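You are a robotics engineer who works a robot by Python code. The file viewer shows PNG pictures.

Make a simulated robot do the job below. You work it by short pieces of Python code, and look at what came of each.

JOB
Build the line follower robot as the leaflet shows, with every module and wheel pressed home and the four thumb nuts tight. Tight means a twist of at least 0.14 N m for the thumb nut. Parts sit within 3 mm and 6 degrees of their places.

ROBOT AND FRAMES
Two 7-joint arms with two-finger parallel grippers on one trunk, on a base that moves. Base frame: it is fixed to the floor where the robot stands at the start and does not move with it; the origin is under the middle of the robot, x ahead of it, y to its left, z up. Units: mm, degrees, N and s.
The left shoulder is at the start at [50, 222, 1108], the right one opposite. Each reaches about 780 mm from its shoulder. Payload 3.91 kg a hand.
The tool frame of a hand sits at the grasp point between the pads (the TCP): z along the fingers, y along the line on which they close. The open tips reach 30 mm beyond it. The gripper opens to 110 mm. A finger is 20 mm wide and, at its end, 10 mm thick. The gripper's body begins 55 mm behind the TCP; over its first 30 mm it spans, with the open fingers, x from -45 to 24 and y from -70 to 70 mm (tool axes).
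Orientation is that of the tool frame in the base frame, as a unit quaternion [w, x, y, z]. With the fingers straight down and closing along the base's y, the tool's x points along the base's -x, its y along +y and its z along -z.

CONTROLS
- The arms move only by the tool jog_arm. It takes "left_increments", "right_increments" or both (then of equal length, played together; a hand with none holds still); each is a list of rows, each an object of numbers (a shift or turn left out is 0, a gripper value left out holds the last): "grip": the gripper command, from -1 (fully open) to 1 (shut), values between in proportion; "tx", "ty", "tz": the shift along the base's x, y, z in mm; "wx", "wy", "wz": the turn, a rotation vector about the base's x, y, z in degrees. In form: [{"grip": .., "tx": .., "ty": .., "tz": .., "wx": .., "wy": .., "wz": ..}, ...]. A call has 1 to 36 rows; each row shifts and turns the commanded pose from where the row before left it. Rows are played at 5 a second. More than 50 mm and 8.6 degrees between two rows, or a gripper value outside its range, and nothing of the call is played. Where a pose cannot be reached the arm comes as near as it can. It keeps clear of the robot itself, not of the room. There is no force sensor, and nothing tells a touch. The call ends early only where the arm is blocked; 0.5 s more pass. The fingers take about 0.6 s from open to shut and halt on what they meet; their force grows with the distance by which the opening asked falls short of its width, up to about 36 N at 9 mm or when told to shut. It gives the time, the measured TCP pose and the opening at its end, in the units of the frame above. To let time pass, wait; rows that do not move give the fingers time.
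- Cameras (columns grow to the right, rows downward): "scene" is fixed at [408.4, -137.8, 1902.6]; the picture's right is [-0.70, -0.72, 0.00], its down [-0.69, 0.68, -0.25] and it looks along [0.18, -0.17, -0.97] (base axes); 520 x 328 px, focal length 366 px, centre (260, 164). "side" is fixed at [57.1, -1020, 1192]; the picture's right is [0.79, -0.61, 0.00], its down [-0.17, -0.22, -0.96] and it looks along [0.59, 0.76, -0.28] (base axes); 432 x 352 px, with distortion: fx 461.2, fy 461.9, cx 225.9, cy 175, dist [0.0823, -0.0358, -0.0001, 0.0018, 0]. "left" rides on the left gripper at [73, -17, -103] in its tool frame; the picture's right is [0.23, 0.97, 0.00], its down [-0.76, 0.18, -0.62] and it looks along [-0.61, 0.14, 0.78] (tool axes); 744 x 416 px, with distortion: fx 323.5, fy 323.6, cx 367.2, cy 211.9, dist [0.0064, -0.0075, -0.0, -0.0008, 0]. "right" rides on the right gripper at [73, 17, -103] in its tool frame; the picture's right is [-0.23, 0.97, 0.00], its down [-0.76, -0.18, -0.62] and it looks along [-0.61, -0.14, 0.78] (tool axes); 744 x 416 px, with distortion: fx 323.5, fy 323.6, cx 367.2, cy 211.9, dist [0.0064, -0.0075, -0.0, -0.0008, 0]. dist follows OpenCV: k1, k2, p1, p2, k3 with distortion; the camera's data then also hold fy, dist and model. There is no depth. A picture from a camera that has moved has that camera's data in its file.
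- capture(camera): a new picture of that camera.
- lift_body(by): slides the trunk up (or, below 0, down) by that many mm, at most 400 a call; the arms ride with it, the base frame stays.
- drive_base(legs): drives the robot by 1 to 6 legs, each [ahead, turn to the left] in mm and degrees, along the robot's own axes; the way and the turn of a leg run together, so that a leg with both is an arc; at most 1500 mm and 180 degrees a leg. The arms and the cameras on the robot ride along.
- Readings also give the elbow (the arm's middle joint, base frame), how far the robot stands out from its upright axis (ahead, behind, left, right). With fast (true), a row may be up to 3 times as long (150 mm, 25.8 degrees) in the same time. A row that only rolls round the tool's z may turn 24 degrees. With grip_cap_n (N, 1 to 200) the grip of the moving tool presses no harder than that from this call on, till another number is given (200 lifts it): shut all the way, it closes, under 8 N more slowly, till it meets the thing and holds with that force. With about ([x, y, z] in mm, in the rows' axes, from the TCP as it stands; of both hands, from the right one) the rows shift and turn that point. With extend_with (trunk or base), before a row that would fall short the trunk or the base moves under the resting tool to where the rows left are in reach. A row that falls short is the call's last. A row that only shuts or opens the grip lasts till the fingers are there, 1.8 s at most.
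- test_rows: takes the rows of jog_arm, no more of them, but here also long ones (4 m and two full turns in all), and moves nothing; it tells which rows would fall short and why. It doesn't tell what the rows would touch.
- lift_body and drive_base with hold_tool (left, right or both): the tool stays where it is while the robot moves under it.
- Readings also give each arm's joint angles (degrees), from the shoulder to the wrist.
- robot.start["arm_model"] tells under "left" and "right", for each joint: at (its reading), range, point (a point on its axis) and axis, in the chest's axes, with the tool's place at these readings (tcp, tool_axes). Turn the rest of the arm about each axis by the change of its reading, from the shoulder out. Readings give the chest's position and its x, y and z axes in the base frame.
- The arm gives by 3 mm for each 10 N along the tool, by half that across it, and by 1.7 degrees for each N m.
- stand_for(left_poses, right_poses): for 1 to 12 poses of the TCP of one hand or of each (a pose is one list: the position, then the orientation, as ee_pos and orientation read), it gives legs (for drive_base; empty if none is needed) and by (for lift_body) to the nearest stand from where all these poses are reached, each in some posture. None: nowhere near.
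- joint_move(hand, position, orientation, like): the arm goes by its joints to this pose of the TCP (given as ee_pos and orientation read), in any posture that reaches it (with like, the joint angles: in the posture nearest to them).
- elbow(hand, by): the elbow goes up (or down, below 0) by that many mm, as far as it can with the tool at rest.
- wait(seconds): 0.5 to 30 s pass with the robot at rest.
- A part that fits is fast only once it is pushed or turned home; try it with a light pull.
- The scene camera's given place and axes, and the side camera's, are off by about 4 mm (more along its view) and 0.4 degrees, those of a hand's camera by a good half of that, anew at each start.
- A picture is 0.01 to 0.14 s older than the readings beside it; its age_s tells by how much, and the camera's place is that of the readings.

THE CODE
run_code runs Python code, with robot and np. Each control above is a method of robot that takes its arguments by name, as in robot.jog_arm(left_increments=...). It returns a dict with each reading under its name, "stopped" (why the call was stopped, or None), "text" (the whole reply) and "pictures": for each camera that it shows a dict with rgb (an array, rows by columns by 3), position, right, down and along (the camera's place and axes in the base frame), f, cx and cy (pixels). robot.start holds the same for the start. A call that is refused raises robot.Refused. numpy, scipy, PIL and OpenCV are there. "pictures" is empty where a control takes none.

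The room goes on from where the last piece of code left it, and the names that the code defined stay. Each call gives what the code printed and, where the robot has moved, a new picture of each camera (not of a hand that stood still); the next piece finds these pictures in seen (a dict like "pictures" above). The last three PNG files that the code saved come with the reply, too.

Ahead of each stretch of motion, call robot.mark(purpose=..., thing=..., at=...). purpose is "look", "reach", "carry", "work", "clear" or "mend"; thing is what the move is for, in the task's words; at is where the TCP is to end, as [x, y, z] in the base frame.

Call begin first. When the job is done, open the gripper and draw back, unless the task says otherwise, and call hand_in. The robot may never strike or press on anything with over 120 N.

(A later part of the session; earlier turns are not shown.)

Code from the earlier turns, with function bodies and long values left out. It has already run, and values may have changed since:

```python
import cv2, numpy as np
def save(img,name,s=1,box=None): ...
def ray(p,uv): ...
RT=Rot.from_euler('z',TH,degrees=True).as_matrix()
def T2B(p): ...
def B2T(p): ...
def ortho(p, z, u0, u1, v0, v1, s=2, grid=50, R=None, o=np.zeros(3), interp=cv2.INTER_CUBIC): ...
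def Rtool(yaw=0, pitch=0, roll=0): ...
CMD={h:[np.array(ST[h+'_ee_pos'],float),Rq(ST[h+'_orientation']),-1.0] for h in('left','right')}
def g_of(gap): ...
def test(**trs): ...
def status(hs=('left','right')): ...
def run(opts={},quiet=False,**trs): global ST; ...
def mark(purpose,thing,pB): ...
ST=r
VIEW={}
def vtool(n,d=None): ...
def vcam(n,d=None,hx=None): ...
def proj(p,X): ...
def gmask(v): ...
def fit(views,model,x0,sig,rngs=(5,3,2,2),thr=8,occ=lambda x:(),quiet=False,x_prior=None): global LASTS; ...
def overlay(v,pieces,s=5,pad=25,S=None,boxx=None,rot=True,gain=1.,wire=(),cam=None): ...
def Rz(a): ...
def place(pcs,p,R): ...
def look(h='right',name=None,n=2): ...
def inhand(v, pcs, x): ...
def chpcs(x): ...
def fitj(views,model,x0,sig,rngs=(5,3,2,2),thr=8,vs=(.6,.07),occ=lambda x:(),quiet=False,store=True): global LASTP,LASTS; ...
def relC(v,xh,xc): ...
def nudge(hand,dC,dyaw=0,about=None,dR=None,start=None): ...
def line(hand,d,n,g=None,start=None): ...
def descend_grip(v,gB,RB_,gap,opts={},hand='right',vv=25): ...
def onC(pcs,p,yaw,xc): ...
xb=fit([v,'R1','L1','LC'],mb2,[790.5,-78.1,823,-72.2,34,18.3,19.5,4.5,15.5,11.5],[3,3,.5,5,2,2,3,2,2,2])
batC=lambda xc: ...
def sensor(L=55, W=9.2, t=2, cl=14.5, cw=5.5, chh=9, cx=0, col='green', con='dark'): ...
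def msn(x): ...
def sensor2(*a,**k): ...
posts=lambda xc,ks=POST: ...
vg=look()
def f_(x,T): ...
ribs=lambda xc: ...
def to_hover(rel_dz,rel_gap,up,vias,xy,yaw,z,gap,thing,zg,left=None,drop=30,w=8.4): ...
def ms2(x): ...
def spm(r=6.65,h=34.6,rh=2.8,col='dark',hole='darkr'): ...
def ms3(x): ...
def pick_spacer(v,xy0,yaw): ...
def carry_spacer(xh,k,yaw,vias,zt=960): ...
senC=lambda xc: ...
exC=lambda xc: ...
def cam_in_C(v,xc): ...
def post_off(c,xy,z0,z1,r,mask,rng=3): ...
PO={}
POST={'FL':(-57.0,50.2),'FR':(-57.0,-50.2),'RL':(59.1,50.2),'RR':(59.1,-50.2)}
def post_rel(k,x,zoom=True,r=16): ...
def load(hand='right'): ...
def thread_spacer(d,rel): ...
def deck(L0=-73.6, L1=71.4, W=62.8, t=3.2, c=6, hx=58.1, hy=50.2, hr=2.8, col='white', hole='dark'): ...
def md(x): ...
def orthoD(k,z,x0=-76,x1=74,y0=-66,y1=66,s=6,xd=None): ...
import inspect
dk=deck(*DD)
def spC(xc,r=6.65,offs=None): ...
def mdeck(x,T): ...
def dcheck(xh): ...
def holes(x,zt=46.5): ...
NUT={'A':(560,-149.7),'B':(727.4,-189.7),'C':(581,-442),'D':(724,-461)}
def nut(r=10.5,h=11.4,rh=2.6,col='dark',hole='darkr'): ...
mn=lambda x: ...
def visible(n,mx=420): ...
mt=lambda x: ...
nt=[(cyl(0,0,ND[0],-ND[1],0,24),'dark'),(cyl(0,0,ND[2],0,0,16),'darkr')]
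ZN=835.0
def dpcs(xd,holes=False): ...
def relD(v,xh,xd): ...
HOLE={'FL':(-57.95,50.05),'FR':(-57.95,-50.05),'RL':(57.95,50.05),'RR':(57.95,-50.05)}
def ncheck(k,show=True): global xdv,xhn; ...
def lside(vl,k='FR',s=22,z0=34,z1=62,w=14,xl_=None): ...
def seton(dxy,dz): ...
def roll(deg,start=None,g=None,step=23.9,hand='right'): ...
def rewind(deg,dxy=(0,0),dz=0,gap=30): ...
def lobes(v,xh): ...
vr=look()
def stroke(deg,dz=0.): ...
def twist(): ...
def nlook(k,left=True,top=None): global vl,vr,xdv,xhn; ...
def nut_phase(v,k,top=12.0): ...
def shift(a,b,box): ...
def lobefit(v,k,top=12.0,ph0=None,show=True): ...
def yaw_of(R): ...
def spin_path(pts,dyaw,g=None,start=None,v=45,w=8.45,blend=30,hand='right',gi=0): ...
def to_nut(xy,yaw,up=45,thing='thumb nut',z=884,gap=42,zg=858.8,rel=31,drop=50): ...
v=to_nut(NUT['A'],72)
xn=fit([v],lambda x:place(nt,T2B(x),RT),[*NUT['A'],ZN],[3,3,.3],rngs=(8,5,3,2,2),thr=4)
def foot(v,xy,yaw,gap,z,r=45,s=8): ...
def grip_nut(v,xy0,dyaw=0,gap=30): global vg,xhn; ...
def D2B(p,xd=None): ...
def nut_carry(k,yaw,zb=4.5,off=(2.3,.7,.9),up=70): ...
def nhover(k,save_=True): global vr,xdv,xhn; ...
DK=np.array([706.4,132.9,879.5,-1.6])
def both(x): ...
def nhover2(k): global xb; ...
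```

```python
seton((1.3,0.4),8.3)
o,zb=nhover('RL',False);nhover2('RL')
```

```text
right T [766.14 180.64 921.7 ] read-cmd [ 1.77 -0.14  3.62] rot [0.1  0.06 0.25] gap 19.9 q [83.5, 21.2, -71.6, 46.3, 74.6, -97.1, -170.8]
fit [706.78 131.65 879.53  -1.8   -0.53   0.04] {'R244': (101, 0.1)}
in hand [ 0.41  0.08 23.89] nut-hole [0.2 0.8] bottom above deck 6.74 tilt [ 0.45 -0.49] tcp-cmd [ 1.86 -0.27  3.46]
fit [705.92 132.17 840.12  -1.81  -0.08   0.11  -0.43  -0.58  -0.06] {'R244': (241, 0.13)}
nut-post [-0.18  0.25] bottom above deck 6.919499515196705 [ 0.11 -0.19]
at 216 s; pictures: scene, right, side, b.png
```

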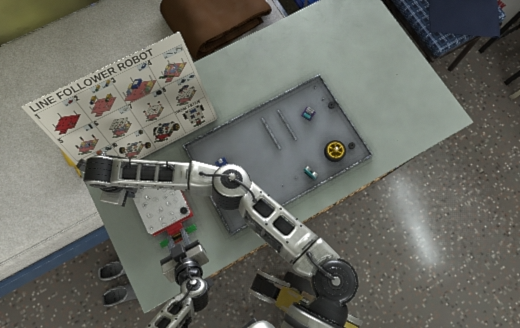

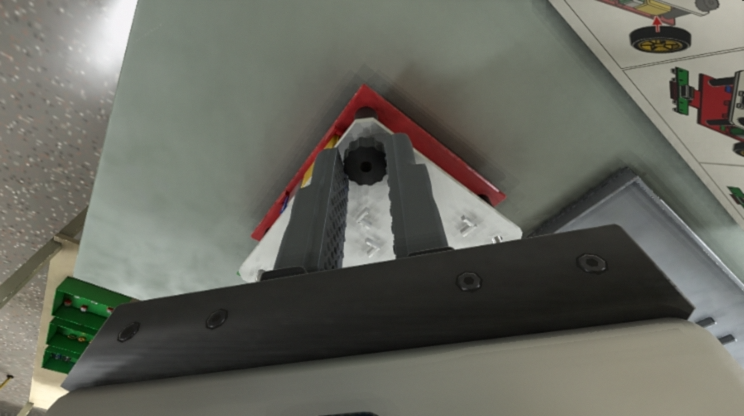

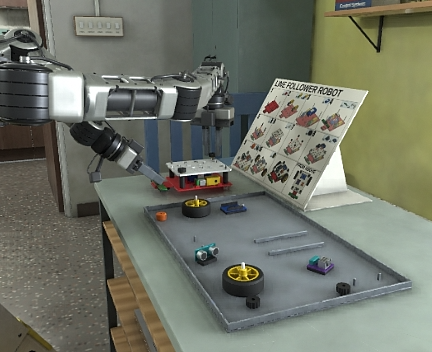

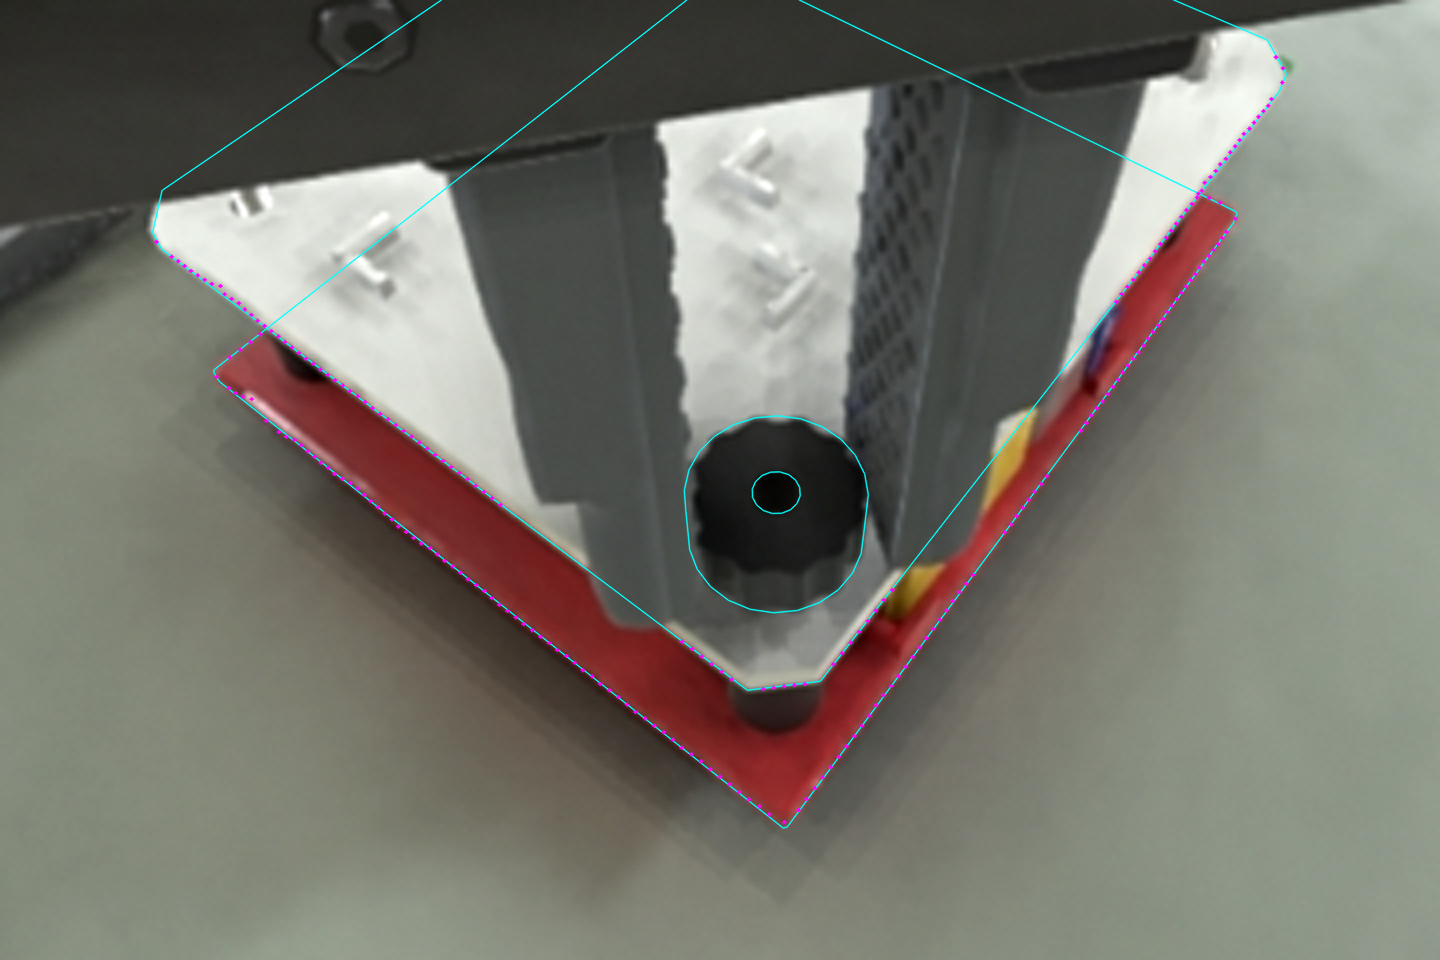

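```python
vl=look('left')
save(overlay(vl,[],s=12,boxx=(350,175,430,255),gain=1.1),'a.png')
save(overlay('L241',[],s=12,boxx=(350,175,430,255),gain=1.1),'b.png')
vs=look('side');u,w=proj(vcam(vs),D2B((58,50,10))).round().astype(int)
save(overlay(vs,[],s=12,boxx=(u-35,w-30,u+35,w+30),gain=1.1),'c.png')
```

```text
at 216 s; pictures: a.png, b.png, c.png
```

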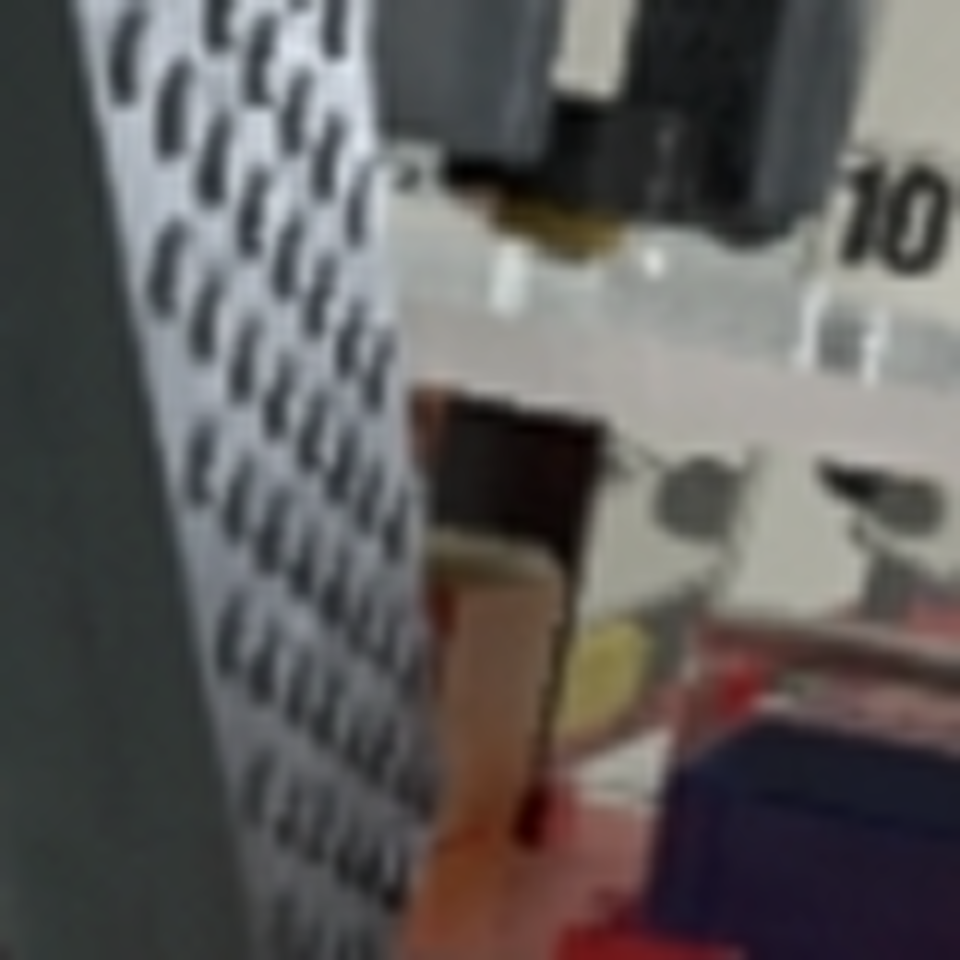

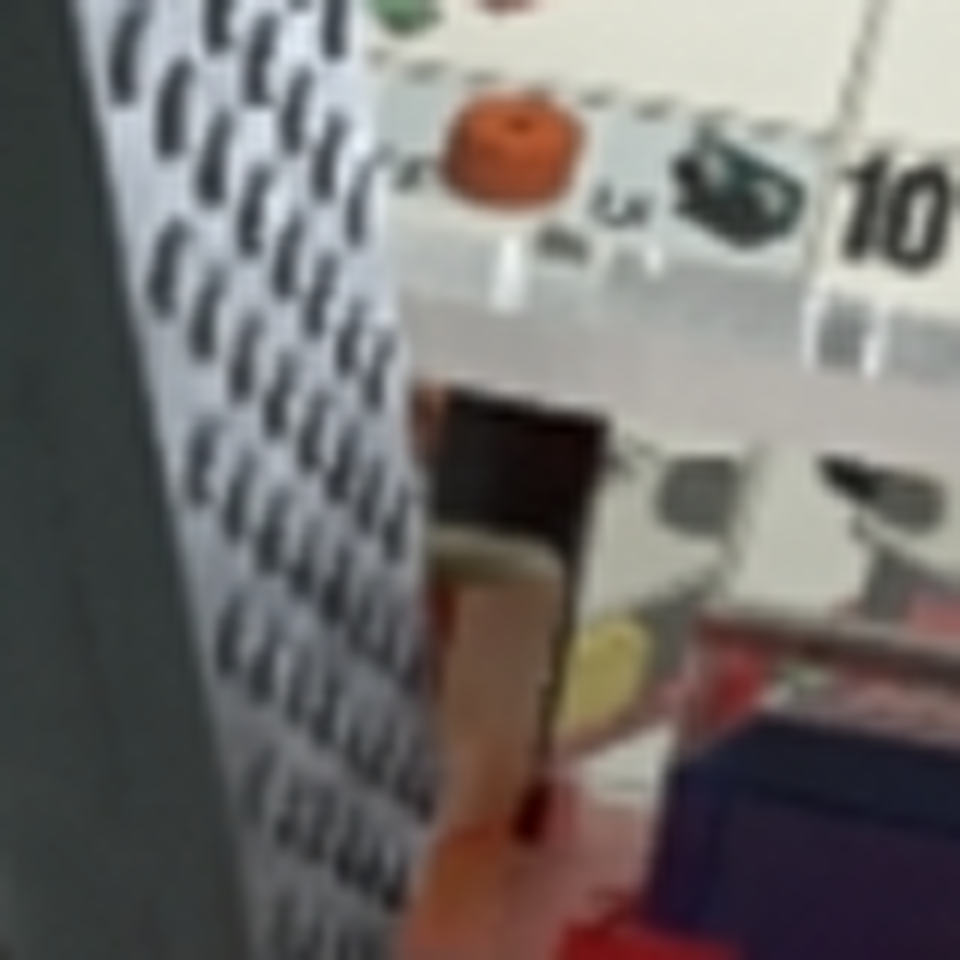

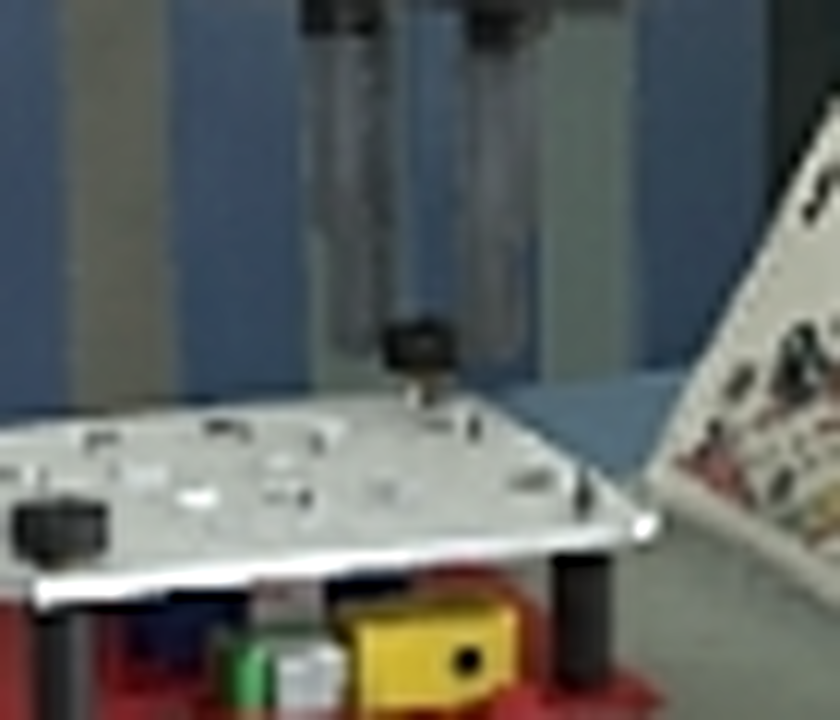

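```python
mark('work','thumb nut',D2B((*HOLE['RL'],39)))
stroke(69,1.2)
o,zb=nhover('RL',False);status(['right'])
vl=look('left')
save(overlay(vl,[],s=12,boxx=(350,175,430,255),gain=1.1),'a.png')
```

```text
fit [707.12 131.54 880.04  -1.98  -0.     0.  ] {'R247': (199, 0.05)}
in hand [ 0.45  0.13 23.89] nut-hole [-0.33  0.59] bottom above deck 2.99 tilt [-0.   0.1] tcp-cmd [ 1.76 -0.36  1.94]
right T [767.2  180.92 919.  ] read-cmd [2.83 0.14 2.12] rot [0.01 0.11 0.15] gap 20.1 q [82.8, 21.0, -69.8, 46.4, 73.1, -97.8, -101.9]
at 217 s; pictures: scene, right, side, a.png
```

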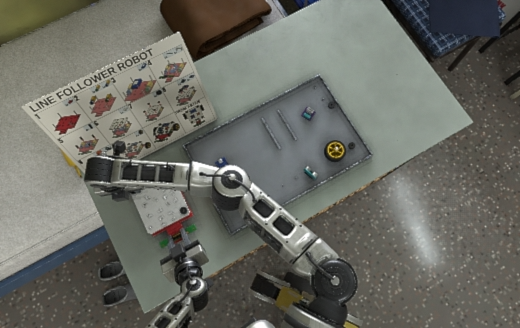

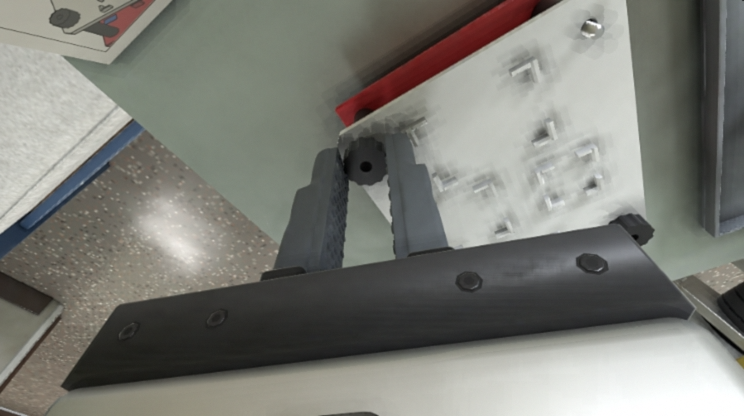

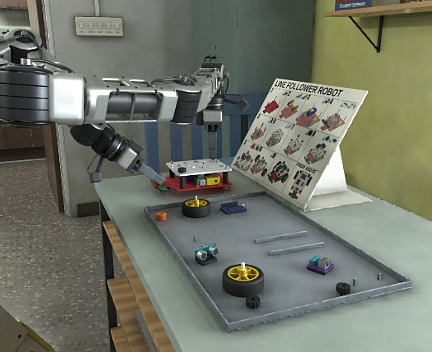

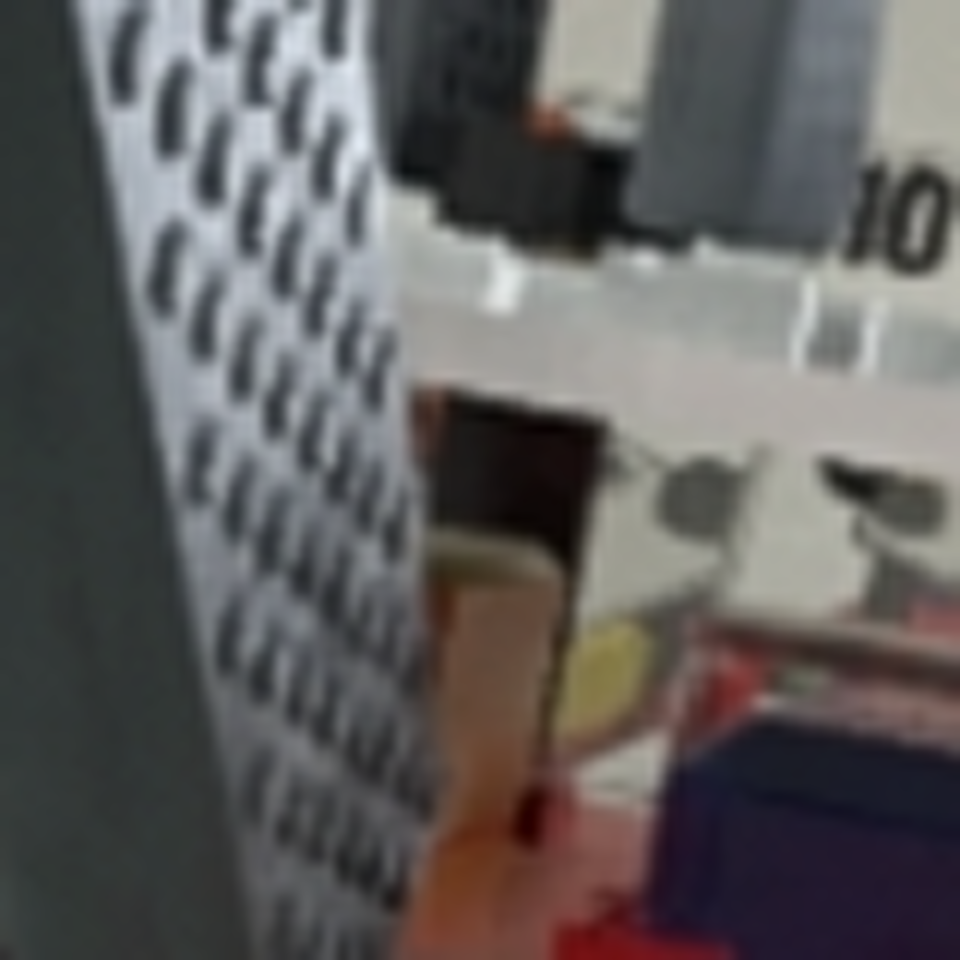

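```python
def nstate(k):
    """tips' and nut's height above the deck; the nut is taken to be on its post"""
    global vr,xdv,xhn
    vr=look()
    xdv=fit([vr],dpcs,np.r_[DK,0,0],[2,2,.8,2,.12,.12],rngs=(8,6,4,2,2),thr=6,occ=lambda x:[inhand(vr,nt,xhn)[0][0]],quiet=True)
    Rd=RT@Rz(xdv[3]);P,R=vtool(vr);h=(P-T2B(xdv[:3]))[2]
    m=lambda x:place(nt,D2B((HOLE[k][0]+x[0],HOLE[k][1]+x[1],x[2]),xdv),Rd)
    y=fit([vr],m,[PO[k][0],PO[k][1],h-24.5],[.05,.05,3],rngs=(5,3,2,2),thr=4,quiet=True)
    off=(P-D2B((*HOLE[k],0),xdv))@Rd
    print(vr,'deck',xdv[:4].round(2),'tips',round(h-30,1),'nut gap',round(y[2]-12,2),'tcp-hole',off[:2].round(1),'gap',ST['right_finger_gap'],'j7',ST['right_joint angles'][6],'tcp-cmd z',round((P-CMD['right'][0])[2],1))
    return h-30,y[2]-12,off[:2]
PO={'RL':(0,.4),'FR':(-.2,0),'FL':(0,.2),'RR':(0,.2)}
stroke(270,1.5);t,gp,o=nstate('RL')
for i in range(3):
    rewind(338,dz=0 if i==0 else -.6);t,gp,o=nstate('RL');assert t>5
    stroke(338);t,gp,o=nstate('RL')
```

```text
R249 deck [706.85 132.63 879.69  -1.82] tips 8.4 nut gap 2.41 tcp-hole [-0.5  0.2] gap 20.1 j7 164.8 tcp-cmd z 2.7
right T [766.35 181.01 916.5 ] read-cmd [1.98 0.23 1.12] rot [ 0.02 -0.26  0.17] gap 19.8 q [83.4, 21.4, -73.1, 46.5, 75.3, -96.1, -169.5]
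R250 deck [707.08 132.04 879.33  -1.75] tips 6.9 nut gap 2.46 tcp-hole [-0.3  0.6] gap 19.8 j7 -169.5 tcp-cmd z 0.8
R251 deck [706.89 132.16 879.67  -1.93] tips 6.6 nut gap 2.11 tcp-hole [-0.3  0.5] gap 19.5 j7 164.3 tcp-cmd z 0.9
right T [767.41 182.11 916.5 ] read-cmd [3.04 1.33 1.72] rot [-0.22  0.14  0.17] gap 19.4 q [83.3, 20.9, -72.6, 45.6, 74.9, -96.4, -170.0]
R252 deck [707.42 132.22 879.36  -1.69] tips 6.7 nut gap 1.96 tcp-hole [0.3 1.1] gap 19.4 j7 -170.0 tcp-cmd z 1.3
R253 deck [707.84 132.31 879.6   -1.93] tips 6.0 nut gap 1.34 tcp-hole [-0.3  0.9] gap 19.5 j7 164.9 tcp-cmd z 0.8
right T [765.41 181.07 914.6 ] read-cmd [1.04 0.29 0.42] rot [-0.26 -0.02  0.42] gap 20.2 q [84.0, 21.3, -73.8, 46.3, 76.0, -96.4, -169.7]
R254 deck [706.41 132.11 879.43  -1.72] tips 5.2 nut gap 0.97 tcp-hole [-0.6  0.3] gap 20.2 j7 -169.7 tcp-cmd z 0.4
R255 deck [707.04 132.21 879.28  -1.81] tips 5.2 nut gap 0.31 tcp-hole [-0.4  0.4] gap 20.2 j7 164.6 tcp-cmd z 0.3
at 245 s; pictures: scene, right, side
```

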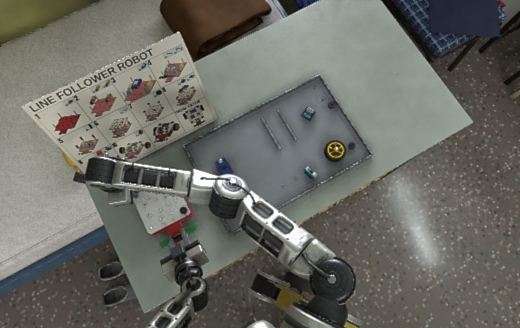

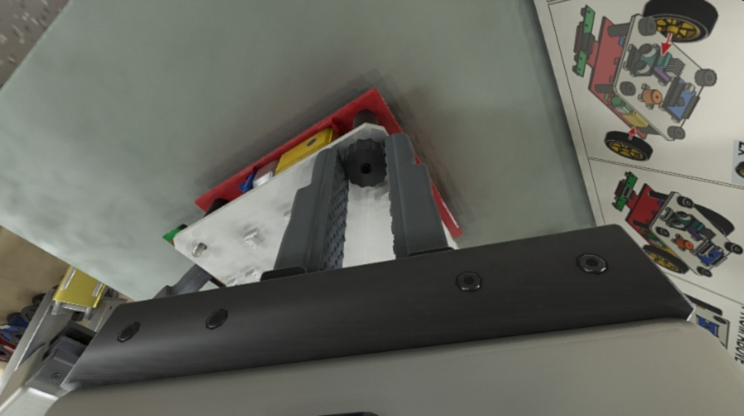

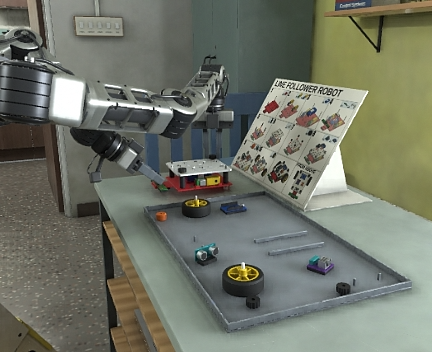

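```python
def tight(k,first,step=20):
    stroke(first);nstate(k);a=lobefit(vr,k)
    stroke(step);nstate(k);b=lobefit(vr,k)
    d=(a-b+8)%30-8;print('nut turned',round(d,1),'of',step);return d
rewind(300,dz=.3);nstate('RL');lobefit(vr,'RL')
d=tight('RL',232)
vl=look('left');save(overlay(vl,[],s=5,boxx=(230,85,510,240),gain=1.3),'b.png')
```

```text
right T [766.39 182.05 917.  ] read-cmd [2.02 1.27 2.52] rot [-0.09 -0.14  0.23] gap 20.1 q [83.2, 21.2, -72.3, 46.4, 74.7, -96.5, -131.7]
R256 deck [707.09 132.75 880.2   -1.66] tips 6.2 nut gap 0.41 tcp-hole [-0.2  0.6] gap 20.1 j7 -131.7 tcp-cmd z 1.9
R256 deck yaw -1.66 hand yaw 11.9 nut phase 14.1 [[15.43, 0.37], [12.75, 0.41]]
R257 deck [706.02 133.7  880.4   -1.72] tips 6.3 nut gap -0.51 tcp-hole [ 1.3 -0.8] gap 19.7 j7 97.4 tcp-cmd z 2.2
R257 deck yaw -1.72 hand yaw 140.6 nut phase 10.6 [[11.26, 0.38], [9.93, 0.4]]
R258 deck [706.63 134.67 879.89  -1.72] tips 6.5 nut gap -0.04 tcp-hole [ 0.5 -0.7] gap 20.1 j7 117.4 tcp-cmd z 1.9
R258 deck yaw -1.72 hand yaw 120.1 nut phase 10.6 [[11.66, 0.38], [9.64, 0.41]]
nut turned -0.1 of 20
at 253 s; pictures: scene, right, side, b.png
```

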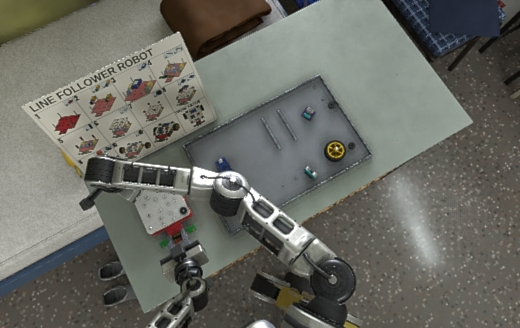

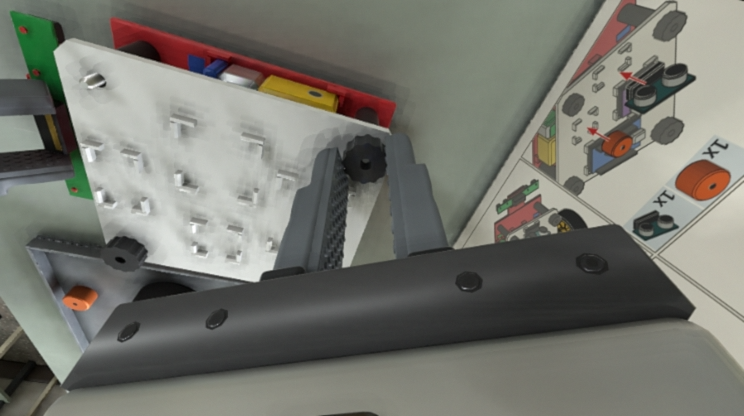

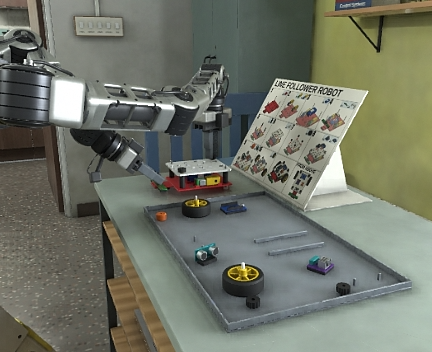

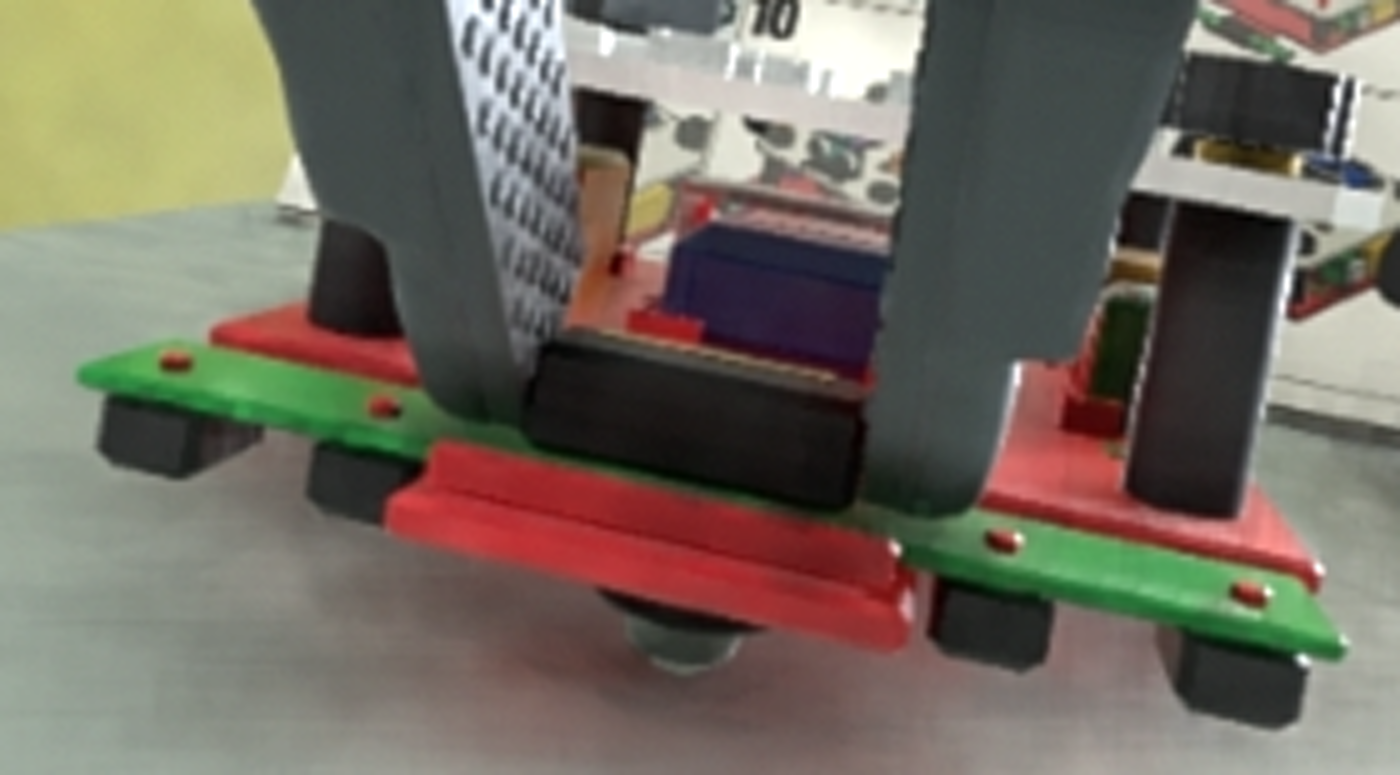

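```python
va=look();r0=dict(ST)
mark('clear','thumb nut',CMD['right'][0])
p,R,g=CMD['right'];run(right=[(p,R,g_of(31))])
vb=look()
def cam_motion(va,vb,boxes,planes):
    """camera motion between two views from tracked corners on known planes"""
    A=cv2.cvtColor(VIEW[va]['rgb'],cv2.COLOR_RGB2GRAY);B=cv2.cvtColor(VIEW[vb]['rgb'],cv2.COLOR_RGB2GRAY);c=vcam(va);X=[];U=[];U0=[]
    for bx,(o,n) in zip(boxes,planes):
        m=np.zeros_like(A);m[bx[1]:bx[3],bx[0]:bx[2]]=255;m[gmask(va)>0]=0
        p0=cv2.goodFeaturesToTrack(A,80,.03,5,mask=m);p1,st,_=cv2.calcOpticalFlowPyrLK(A,B,p0,None,winSize=(13,13))
        for a,b,s in zip(p0[:,0],p1[:,0],st[:,0]):
            if s:
                d=ray(c,a);d=d[1] if isinstance(d,tuple) else d;d=np.ravel(d);X.append(c['position']+d*((o-c['position'])@n)/(d@n));U.append(b);U0.append(a)
    return np.array(X),np.array(U),np.array(U0),c
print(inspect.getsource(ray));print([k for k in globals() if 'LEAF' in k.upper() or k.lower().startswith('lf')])
for k in(va,vb):
    xd=fit([k],dpcs,np.r_[DK,0,0],[2,2,.8,2,.12,.12],rngs=(8,6,4,2,2),thr=6,occ=lambda x:[inhand(k,nt,xhn)[0][0]],quiet=True)
    print(k,'deck',xd,'hand yaw read',yaw_of(vtool(k)[1]),'hand-deck',yaw_of(vtool(k)[1])-xd[3])
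for bx in((500,130,600,220),(620,10,740,120),(640,150,740,230),(5,235,110,330),(0,0,60,70)): print(bx,shift(va,vb,bx))
```

```text
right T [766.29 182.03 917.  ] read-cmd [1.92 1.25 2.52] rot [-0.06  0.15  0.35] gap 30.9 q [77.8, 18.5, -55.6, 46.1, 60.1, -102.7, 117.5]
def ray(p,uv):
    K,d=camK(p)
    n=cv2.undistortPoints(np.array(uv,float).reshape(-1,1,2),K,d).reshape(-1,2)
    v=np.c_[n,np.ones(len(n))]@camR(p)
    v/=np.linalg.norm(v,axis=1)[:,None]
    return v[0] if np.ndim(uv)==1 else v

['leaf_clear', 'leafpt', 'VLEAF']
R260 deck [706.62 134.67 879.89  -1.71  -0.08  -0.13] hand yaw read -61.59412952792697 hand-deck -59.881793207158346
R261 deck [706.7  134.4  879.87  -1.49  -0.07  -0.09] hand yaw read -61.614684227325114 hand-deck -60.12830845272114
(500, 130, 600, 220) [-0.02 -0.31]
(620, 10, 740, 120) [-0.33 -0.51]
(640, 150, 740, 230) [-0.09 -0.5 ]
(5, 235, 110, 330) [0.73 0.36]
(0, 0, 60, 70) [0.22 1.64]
at 253 s; pictures: scene, right, side
```

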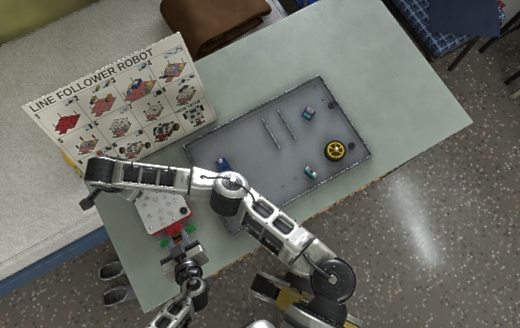

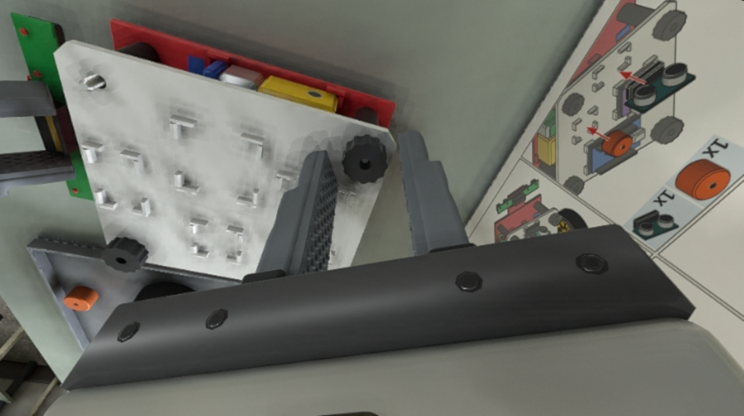

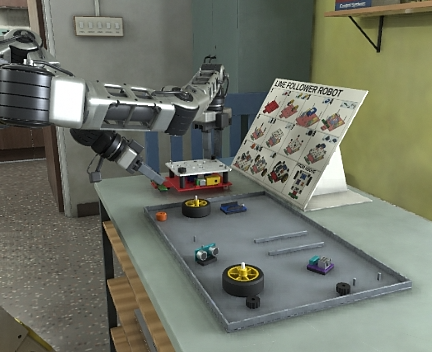

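```python
def to_nut(xy,yaw,up=45,thing='thumb nut',z=884,gap=42,zg=858.8,rel=31,drop=50):
    p0,R0,g0=CMD['right'];hov=T2B((xy[0]-1.5,xy[1],z));tr=[(p0,R0,g_of(rel))] if g0>g_of(rel)+.01 else []
    tr+=spin_path([p0+[0,0,up],hov+[0,0,drop],hov],(yaw-yaw_of(R0)+180)%360-180,g=g_of(gap),start=tr[-1] if tr else None,gi=4)
    t=test(right=tr)['text'];print(t,len(tr));assert 'every row' in t
    mark('reach',thing,T2B((xy[0],xy[1],zg)));run(right=tr);return look()
v=to_nut(NUT['C'],92,z=886)
xn=fit([v],lambda x:place(nt,T2B(x),RT),[*NUT['C'],ZN],[3,3,.3],rngs=(8,5,3,2,2),thr=4)
save(foot(v,xn[:2],92,30,835,r=55,s=6),'a.png')
```

```text
every row is in reach 19
right T [ 580.42 -442.59  888.2 ] read-cmd [1.15 2.04 2.2 ] rot [ 0.05 -0.32  0.36] gap 42.0 q [77.9, 133.1, -93.8, 101.7, 95.8, -75.8, -89.6]
fit [ 582.38 -444.04  834.92] {'R262': (50, 0.3)}
at 258 s; pictures: scene, right, side, a.png
```

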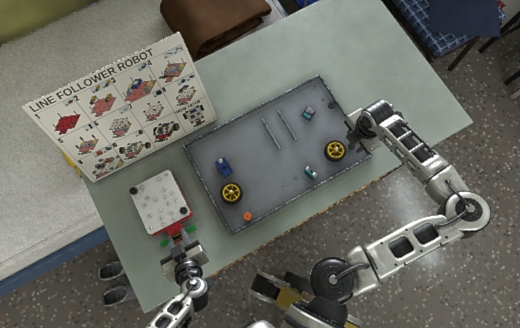

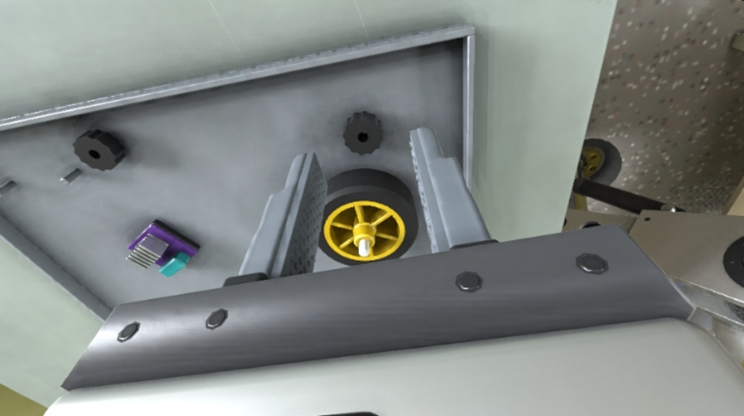

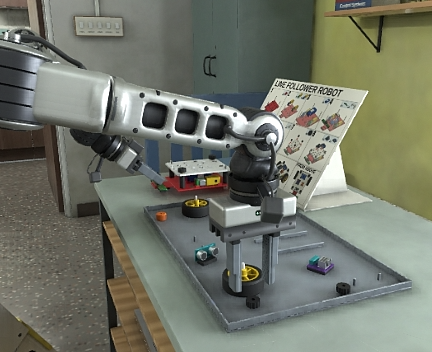

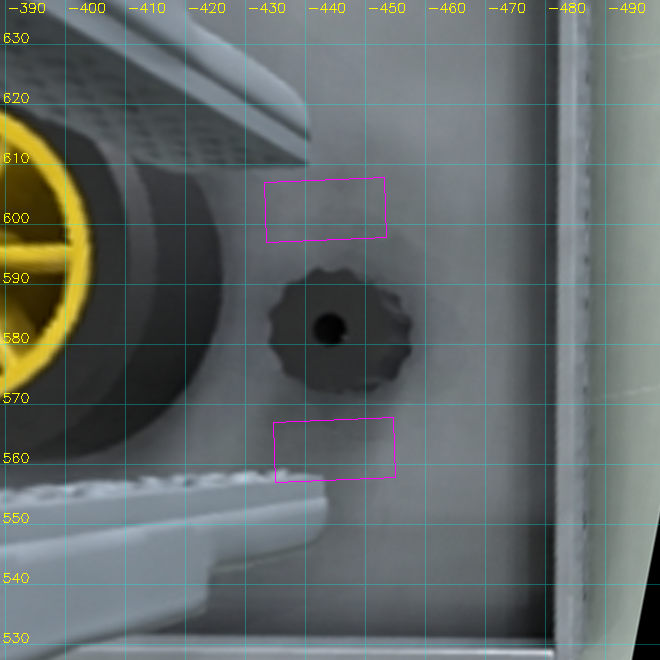

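```python
DK=np.array([706.8,133.3,879.7,-1.55])
grip_nut(v,xn[:2],dyaw=10,gap=30)
nut_carry('FL',252.5,up=75)
o,zb=nhover('FL');nhover2('FL')
```

```text
fit [ 582.38 -444.04  834.92] {'R262': (50, 0.3)}
right T [ 582.43 -444.75  858.6 ] read-cmd [1.83 0.81 1.24] rot [-0.12 -0.2   0.27] gap 20.0 q [79.1, 131.2, -99.2, 100.3, 94.2, -71.5, -99.3]
fit [-0.12  0.04 23.87  0.01  0.01 -0.  ] {'R263': (41, 0.26)}
tcp [ 582.63 -444.75  858.76] nut [ 582.65 -444.66  834.89]
every row is in reach 19
right T [649.66 185.65 928.9 ] read-cmd [1.73 1.32 2.33] rot [-0.17 -0.16  0.61] gap 20.0 q [81.9, 29.8, -74.9, 82.2, 81.2, -100.0, -167.2]
fit [706.83 134.09 880.21  -1.49  -0.09  -0.1 ] {'R264': (202, 0.06)}
in hand [-0.11  0.06 23.87] nut-hole [-0.36  0.03] bottom above deck 12.95 tilt [-0.08  0.03] tcp-cmd [1.78 1.58 2.17]
fit [705.4  134.61 841.3   -1.29  -0.08  -0.12   0.47  -0.54  -0.19] {'R264': (294, 0.06)}
nut-post [ 0.4  -0.45] bottom above deck 12.958901774111979 [-0.06  0.05]
at 264 s; pictures: scene, right, side, a.png, b.png
```

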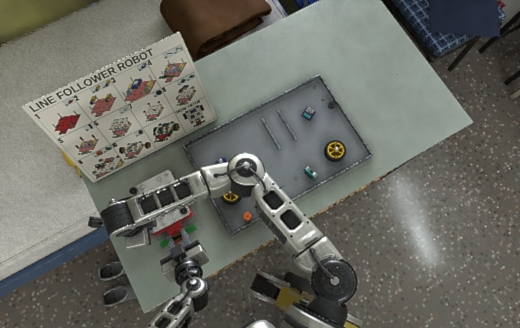

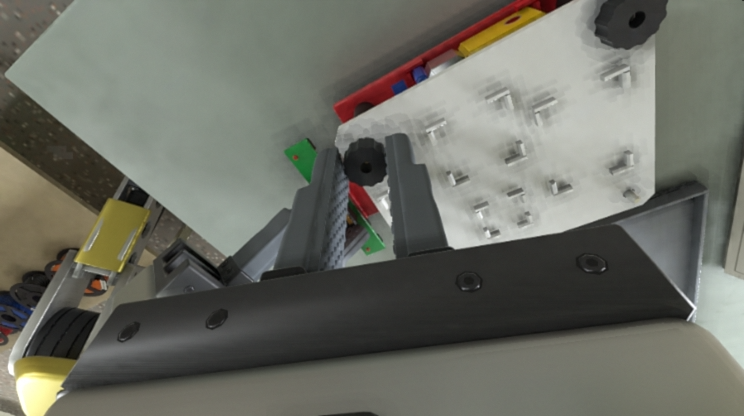

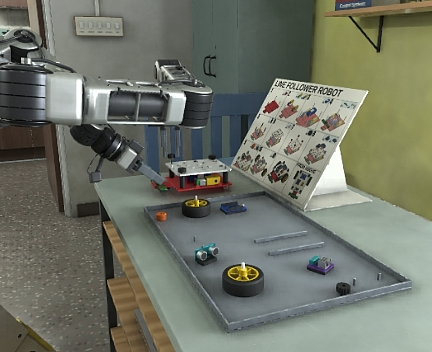

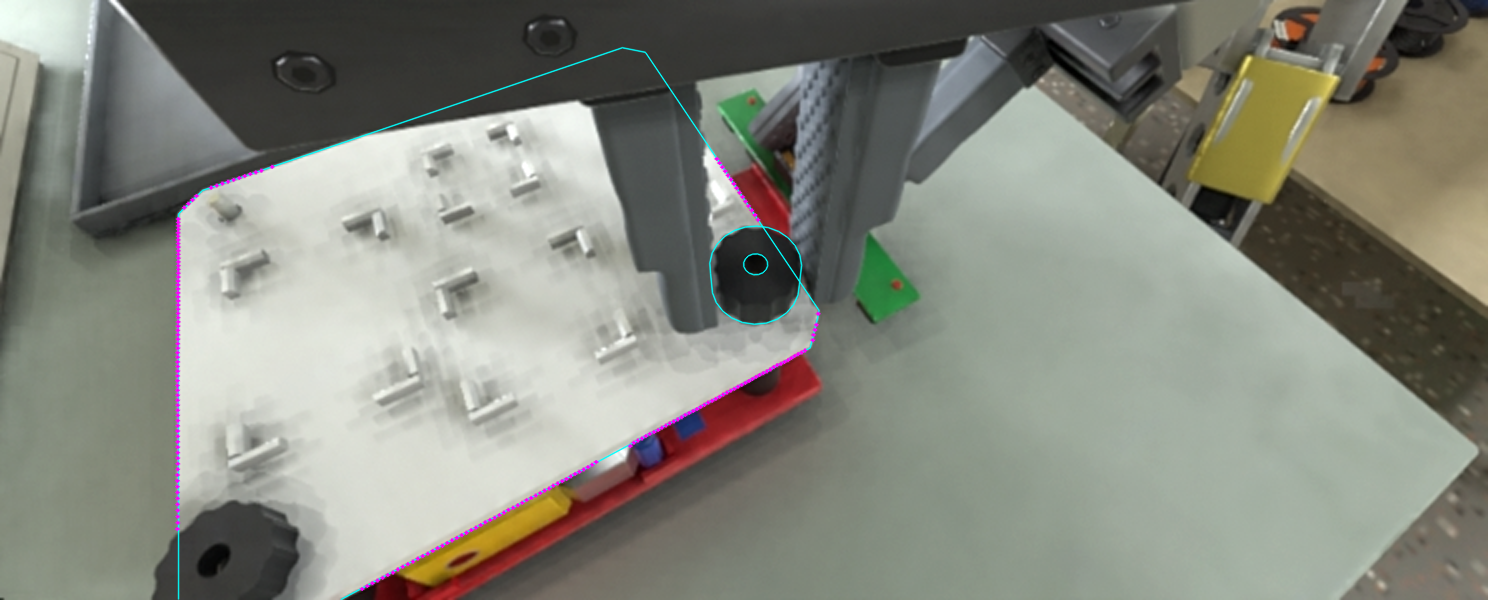

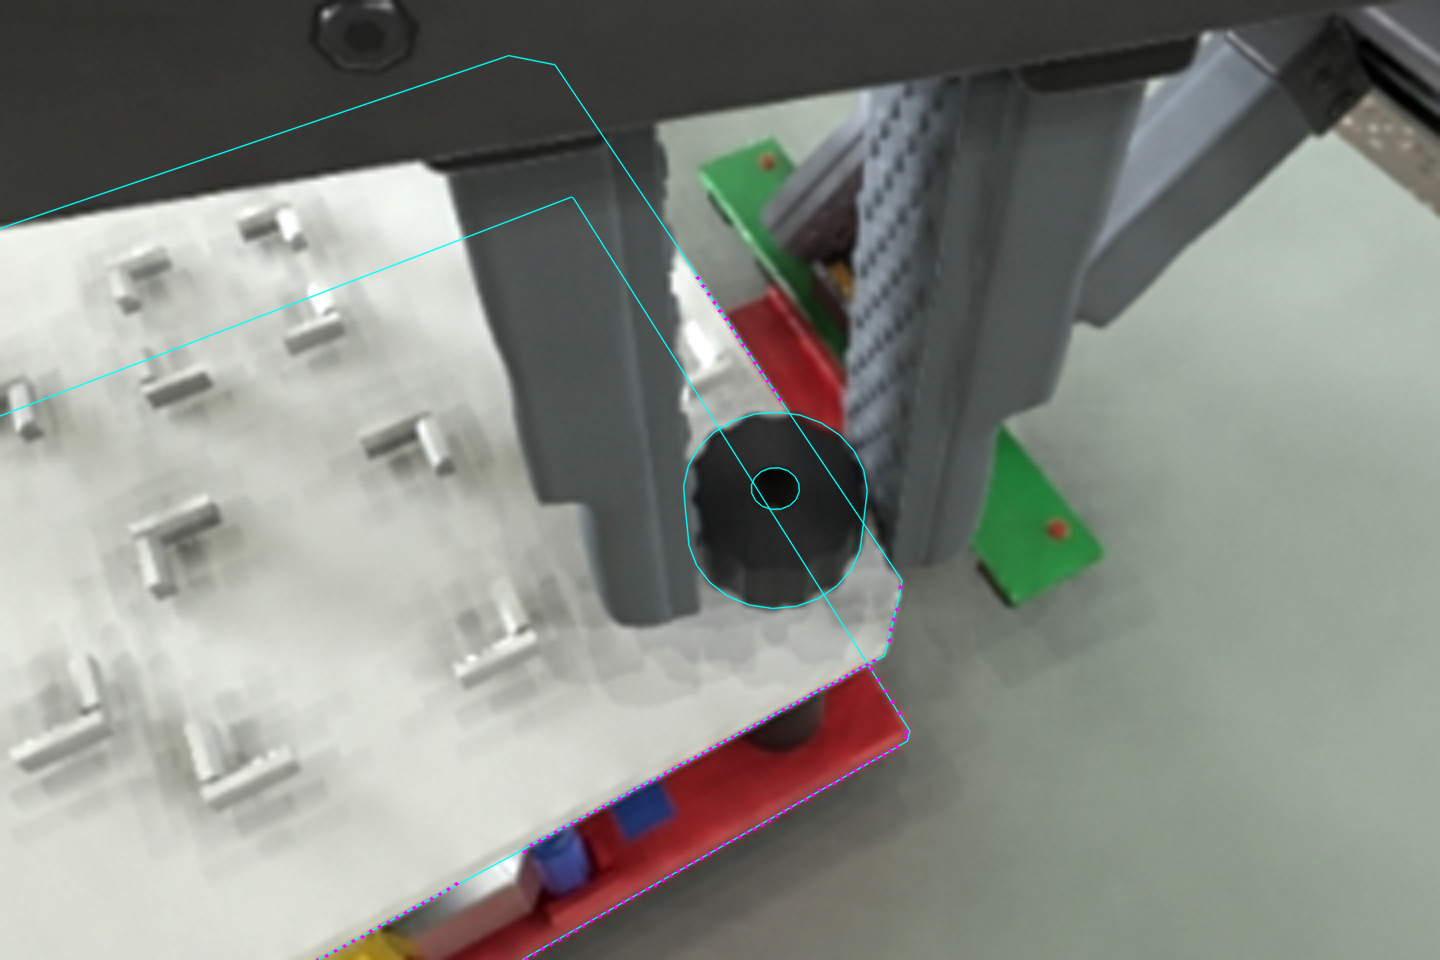

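```python
def nut_on(k,dxy,zb):
    p1,R1_=nudge('right',(dxy[0],dxy[1],-2.5));g=CMD['right'][2]
    tr=[(p1,R1_,g)];tr+=line('right',(0,0,-(zb-3.8-2.5)),3,start=tr[-1]);tr+=roll(69,start=tr[-1])
    mark('work','thumb nut',D2B((*HOLE[k],39)));run(right=tr)
    return nhover(k,False)
o,zb=nut_on('FL',(0,.2),12.95)
```

```text
right T [650.6  185.58 918.9 ] read-cmd [2.67 1.06 1.48] rot [-0.02  0.11  0.29] gap 20.0 q [79.7, 29.6, -73.4, 82.1, 79.5, -100.1, -98.3]
fit [707.22 132.7  879.1   -1.45   0.04  -0.04] {'R265': (180, 0.07)}
in hand [-0.17  0.05 23.87] nut-hole [-0.46  0.7 ] bottom above deck 4.07 tilt [-0.09  0.09] tcp-cmd [2.37 0.46 1.52]
at 266 s; pictures: scene, right, side
```

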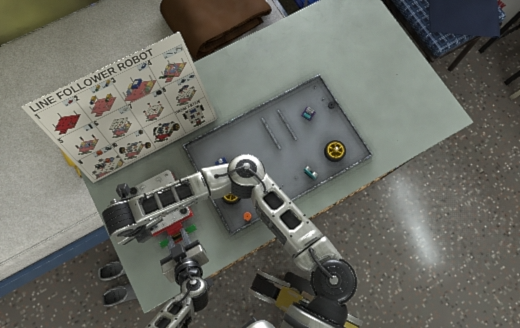

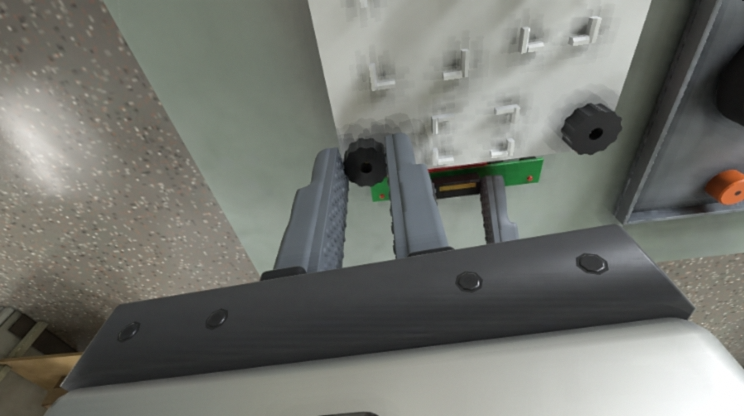

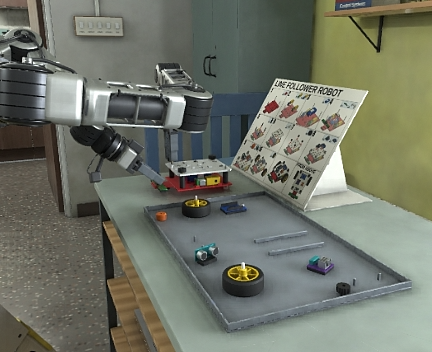

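```python
tr=line('right',(0,0,-2.4),1);tr+=roll(267,start=tr[-1]);t=test(right=tr)['text'];print(t);assert 'every row' in t
PO['FL']=(-.3,.4)
stroke(267,2.4);t,gp,o=nstate('FL');assert gp<3.6
for i in range(3):
    rewind(337,dz=0 if i==0 else -.5);t,gp,o=nstate('FL');assert t>4.4
    stroke(337);t,gp,o=nstate('FL')
```

```text
every row is in reach
R266 deck [706.77 132.77 879.24  -1.88] tips 8.0 nut gap 2.97 tcp-hole [-0.6 -0. ] gap 20.0 j7 167.1 tcp-cmd z 2.2
right T [649.47 185.18 916.6 ] read-cmd [1.54 0.65 1.58] rot [-0.08  0.08  0.28] gap 19.3 q [83.7, 30.6, -80.1, 82.1, 83.8, -96.0, -167.8]
R267 deck [706.93 133.4  879.26  -1.81] tips 7.6 nut gap 2.88 tcp-hole [-0.7 -0.1] gap 19.3 j7 -167.8 tcp-cmd z 1.9
R268 deck [706.01 132.85 879.99  -2.11] tips 6.9 nut gap 2.22 tcp-hole [-0.5 -0.3] gap 19.3 j7 167.4 tcp-cmd z 1.9
right T [648.96 185.15 916.4 ] read-cmd [1.03 0.62 1.88] rot [0.08 0.08 0.38] gap 19.6 q [83.9, 30.5, -80.1, 82.1, 83.9, -96.1, -167.9]
R269 deck [706.01 132.57 879.65  -1.98] tips 6.9 nut gap 2.23 tcp-hole [-0.6  0.1] gap 19.6 j7 -167.9 tcp-cmd z 2.1
R270 deck [705.99 132.76 879.46  -1.87] tips 6.7 nut gap 1.86 tcp-hole [-0.3  0. ] gap 19.4 j7 167.0 tcp-cmd z 1.6
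right T [649.99 184.39 917.6 ] read-cmd [ 2.06 -0.14  3.58] rot [-0.16 -0.16  0.43] gap 19.9 q [84.5, 30.6, -80.9, 82.3, 84.2, -95.7, -167.7]
R271 deck [707.32 132.45 879.51  -1.82] tips 8.0 nut gap 1.36 tcp-hole [-0.6  0.3] gap 19.9 j7 -167.7 tcp-cmd z 3.5
R272 deck [706.96 131.67 879.66  -1.95] tips 7.2 nut gap 0.71 tcp-hole [-0.6  0. ] gap 19.8 j7 167.0 tcp-cmd z 2.9
at 294 s; pictures: scene, right, side
```

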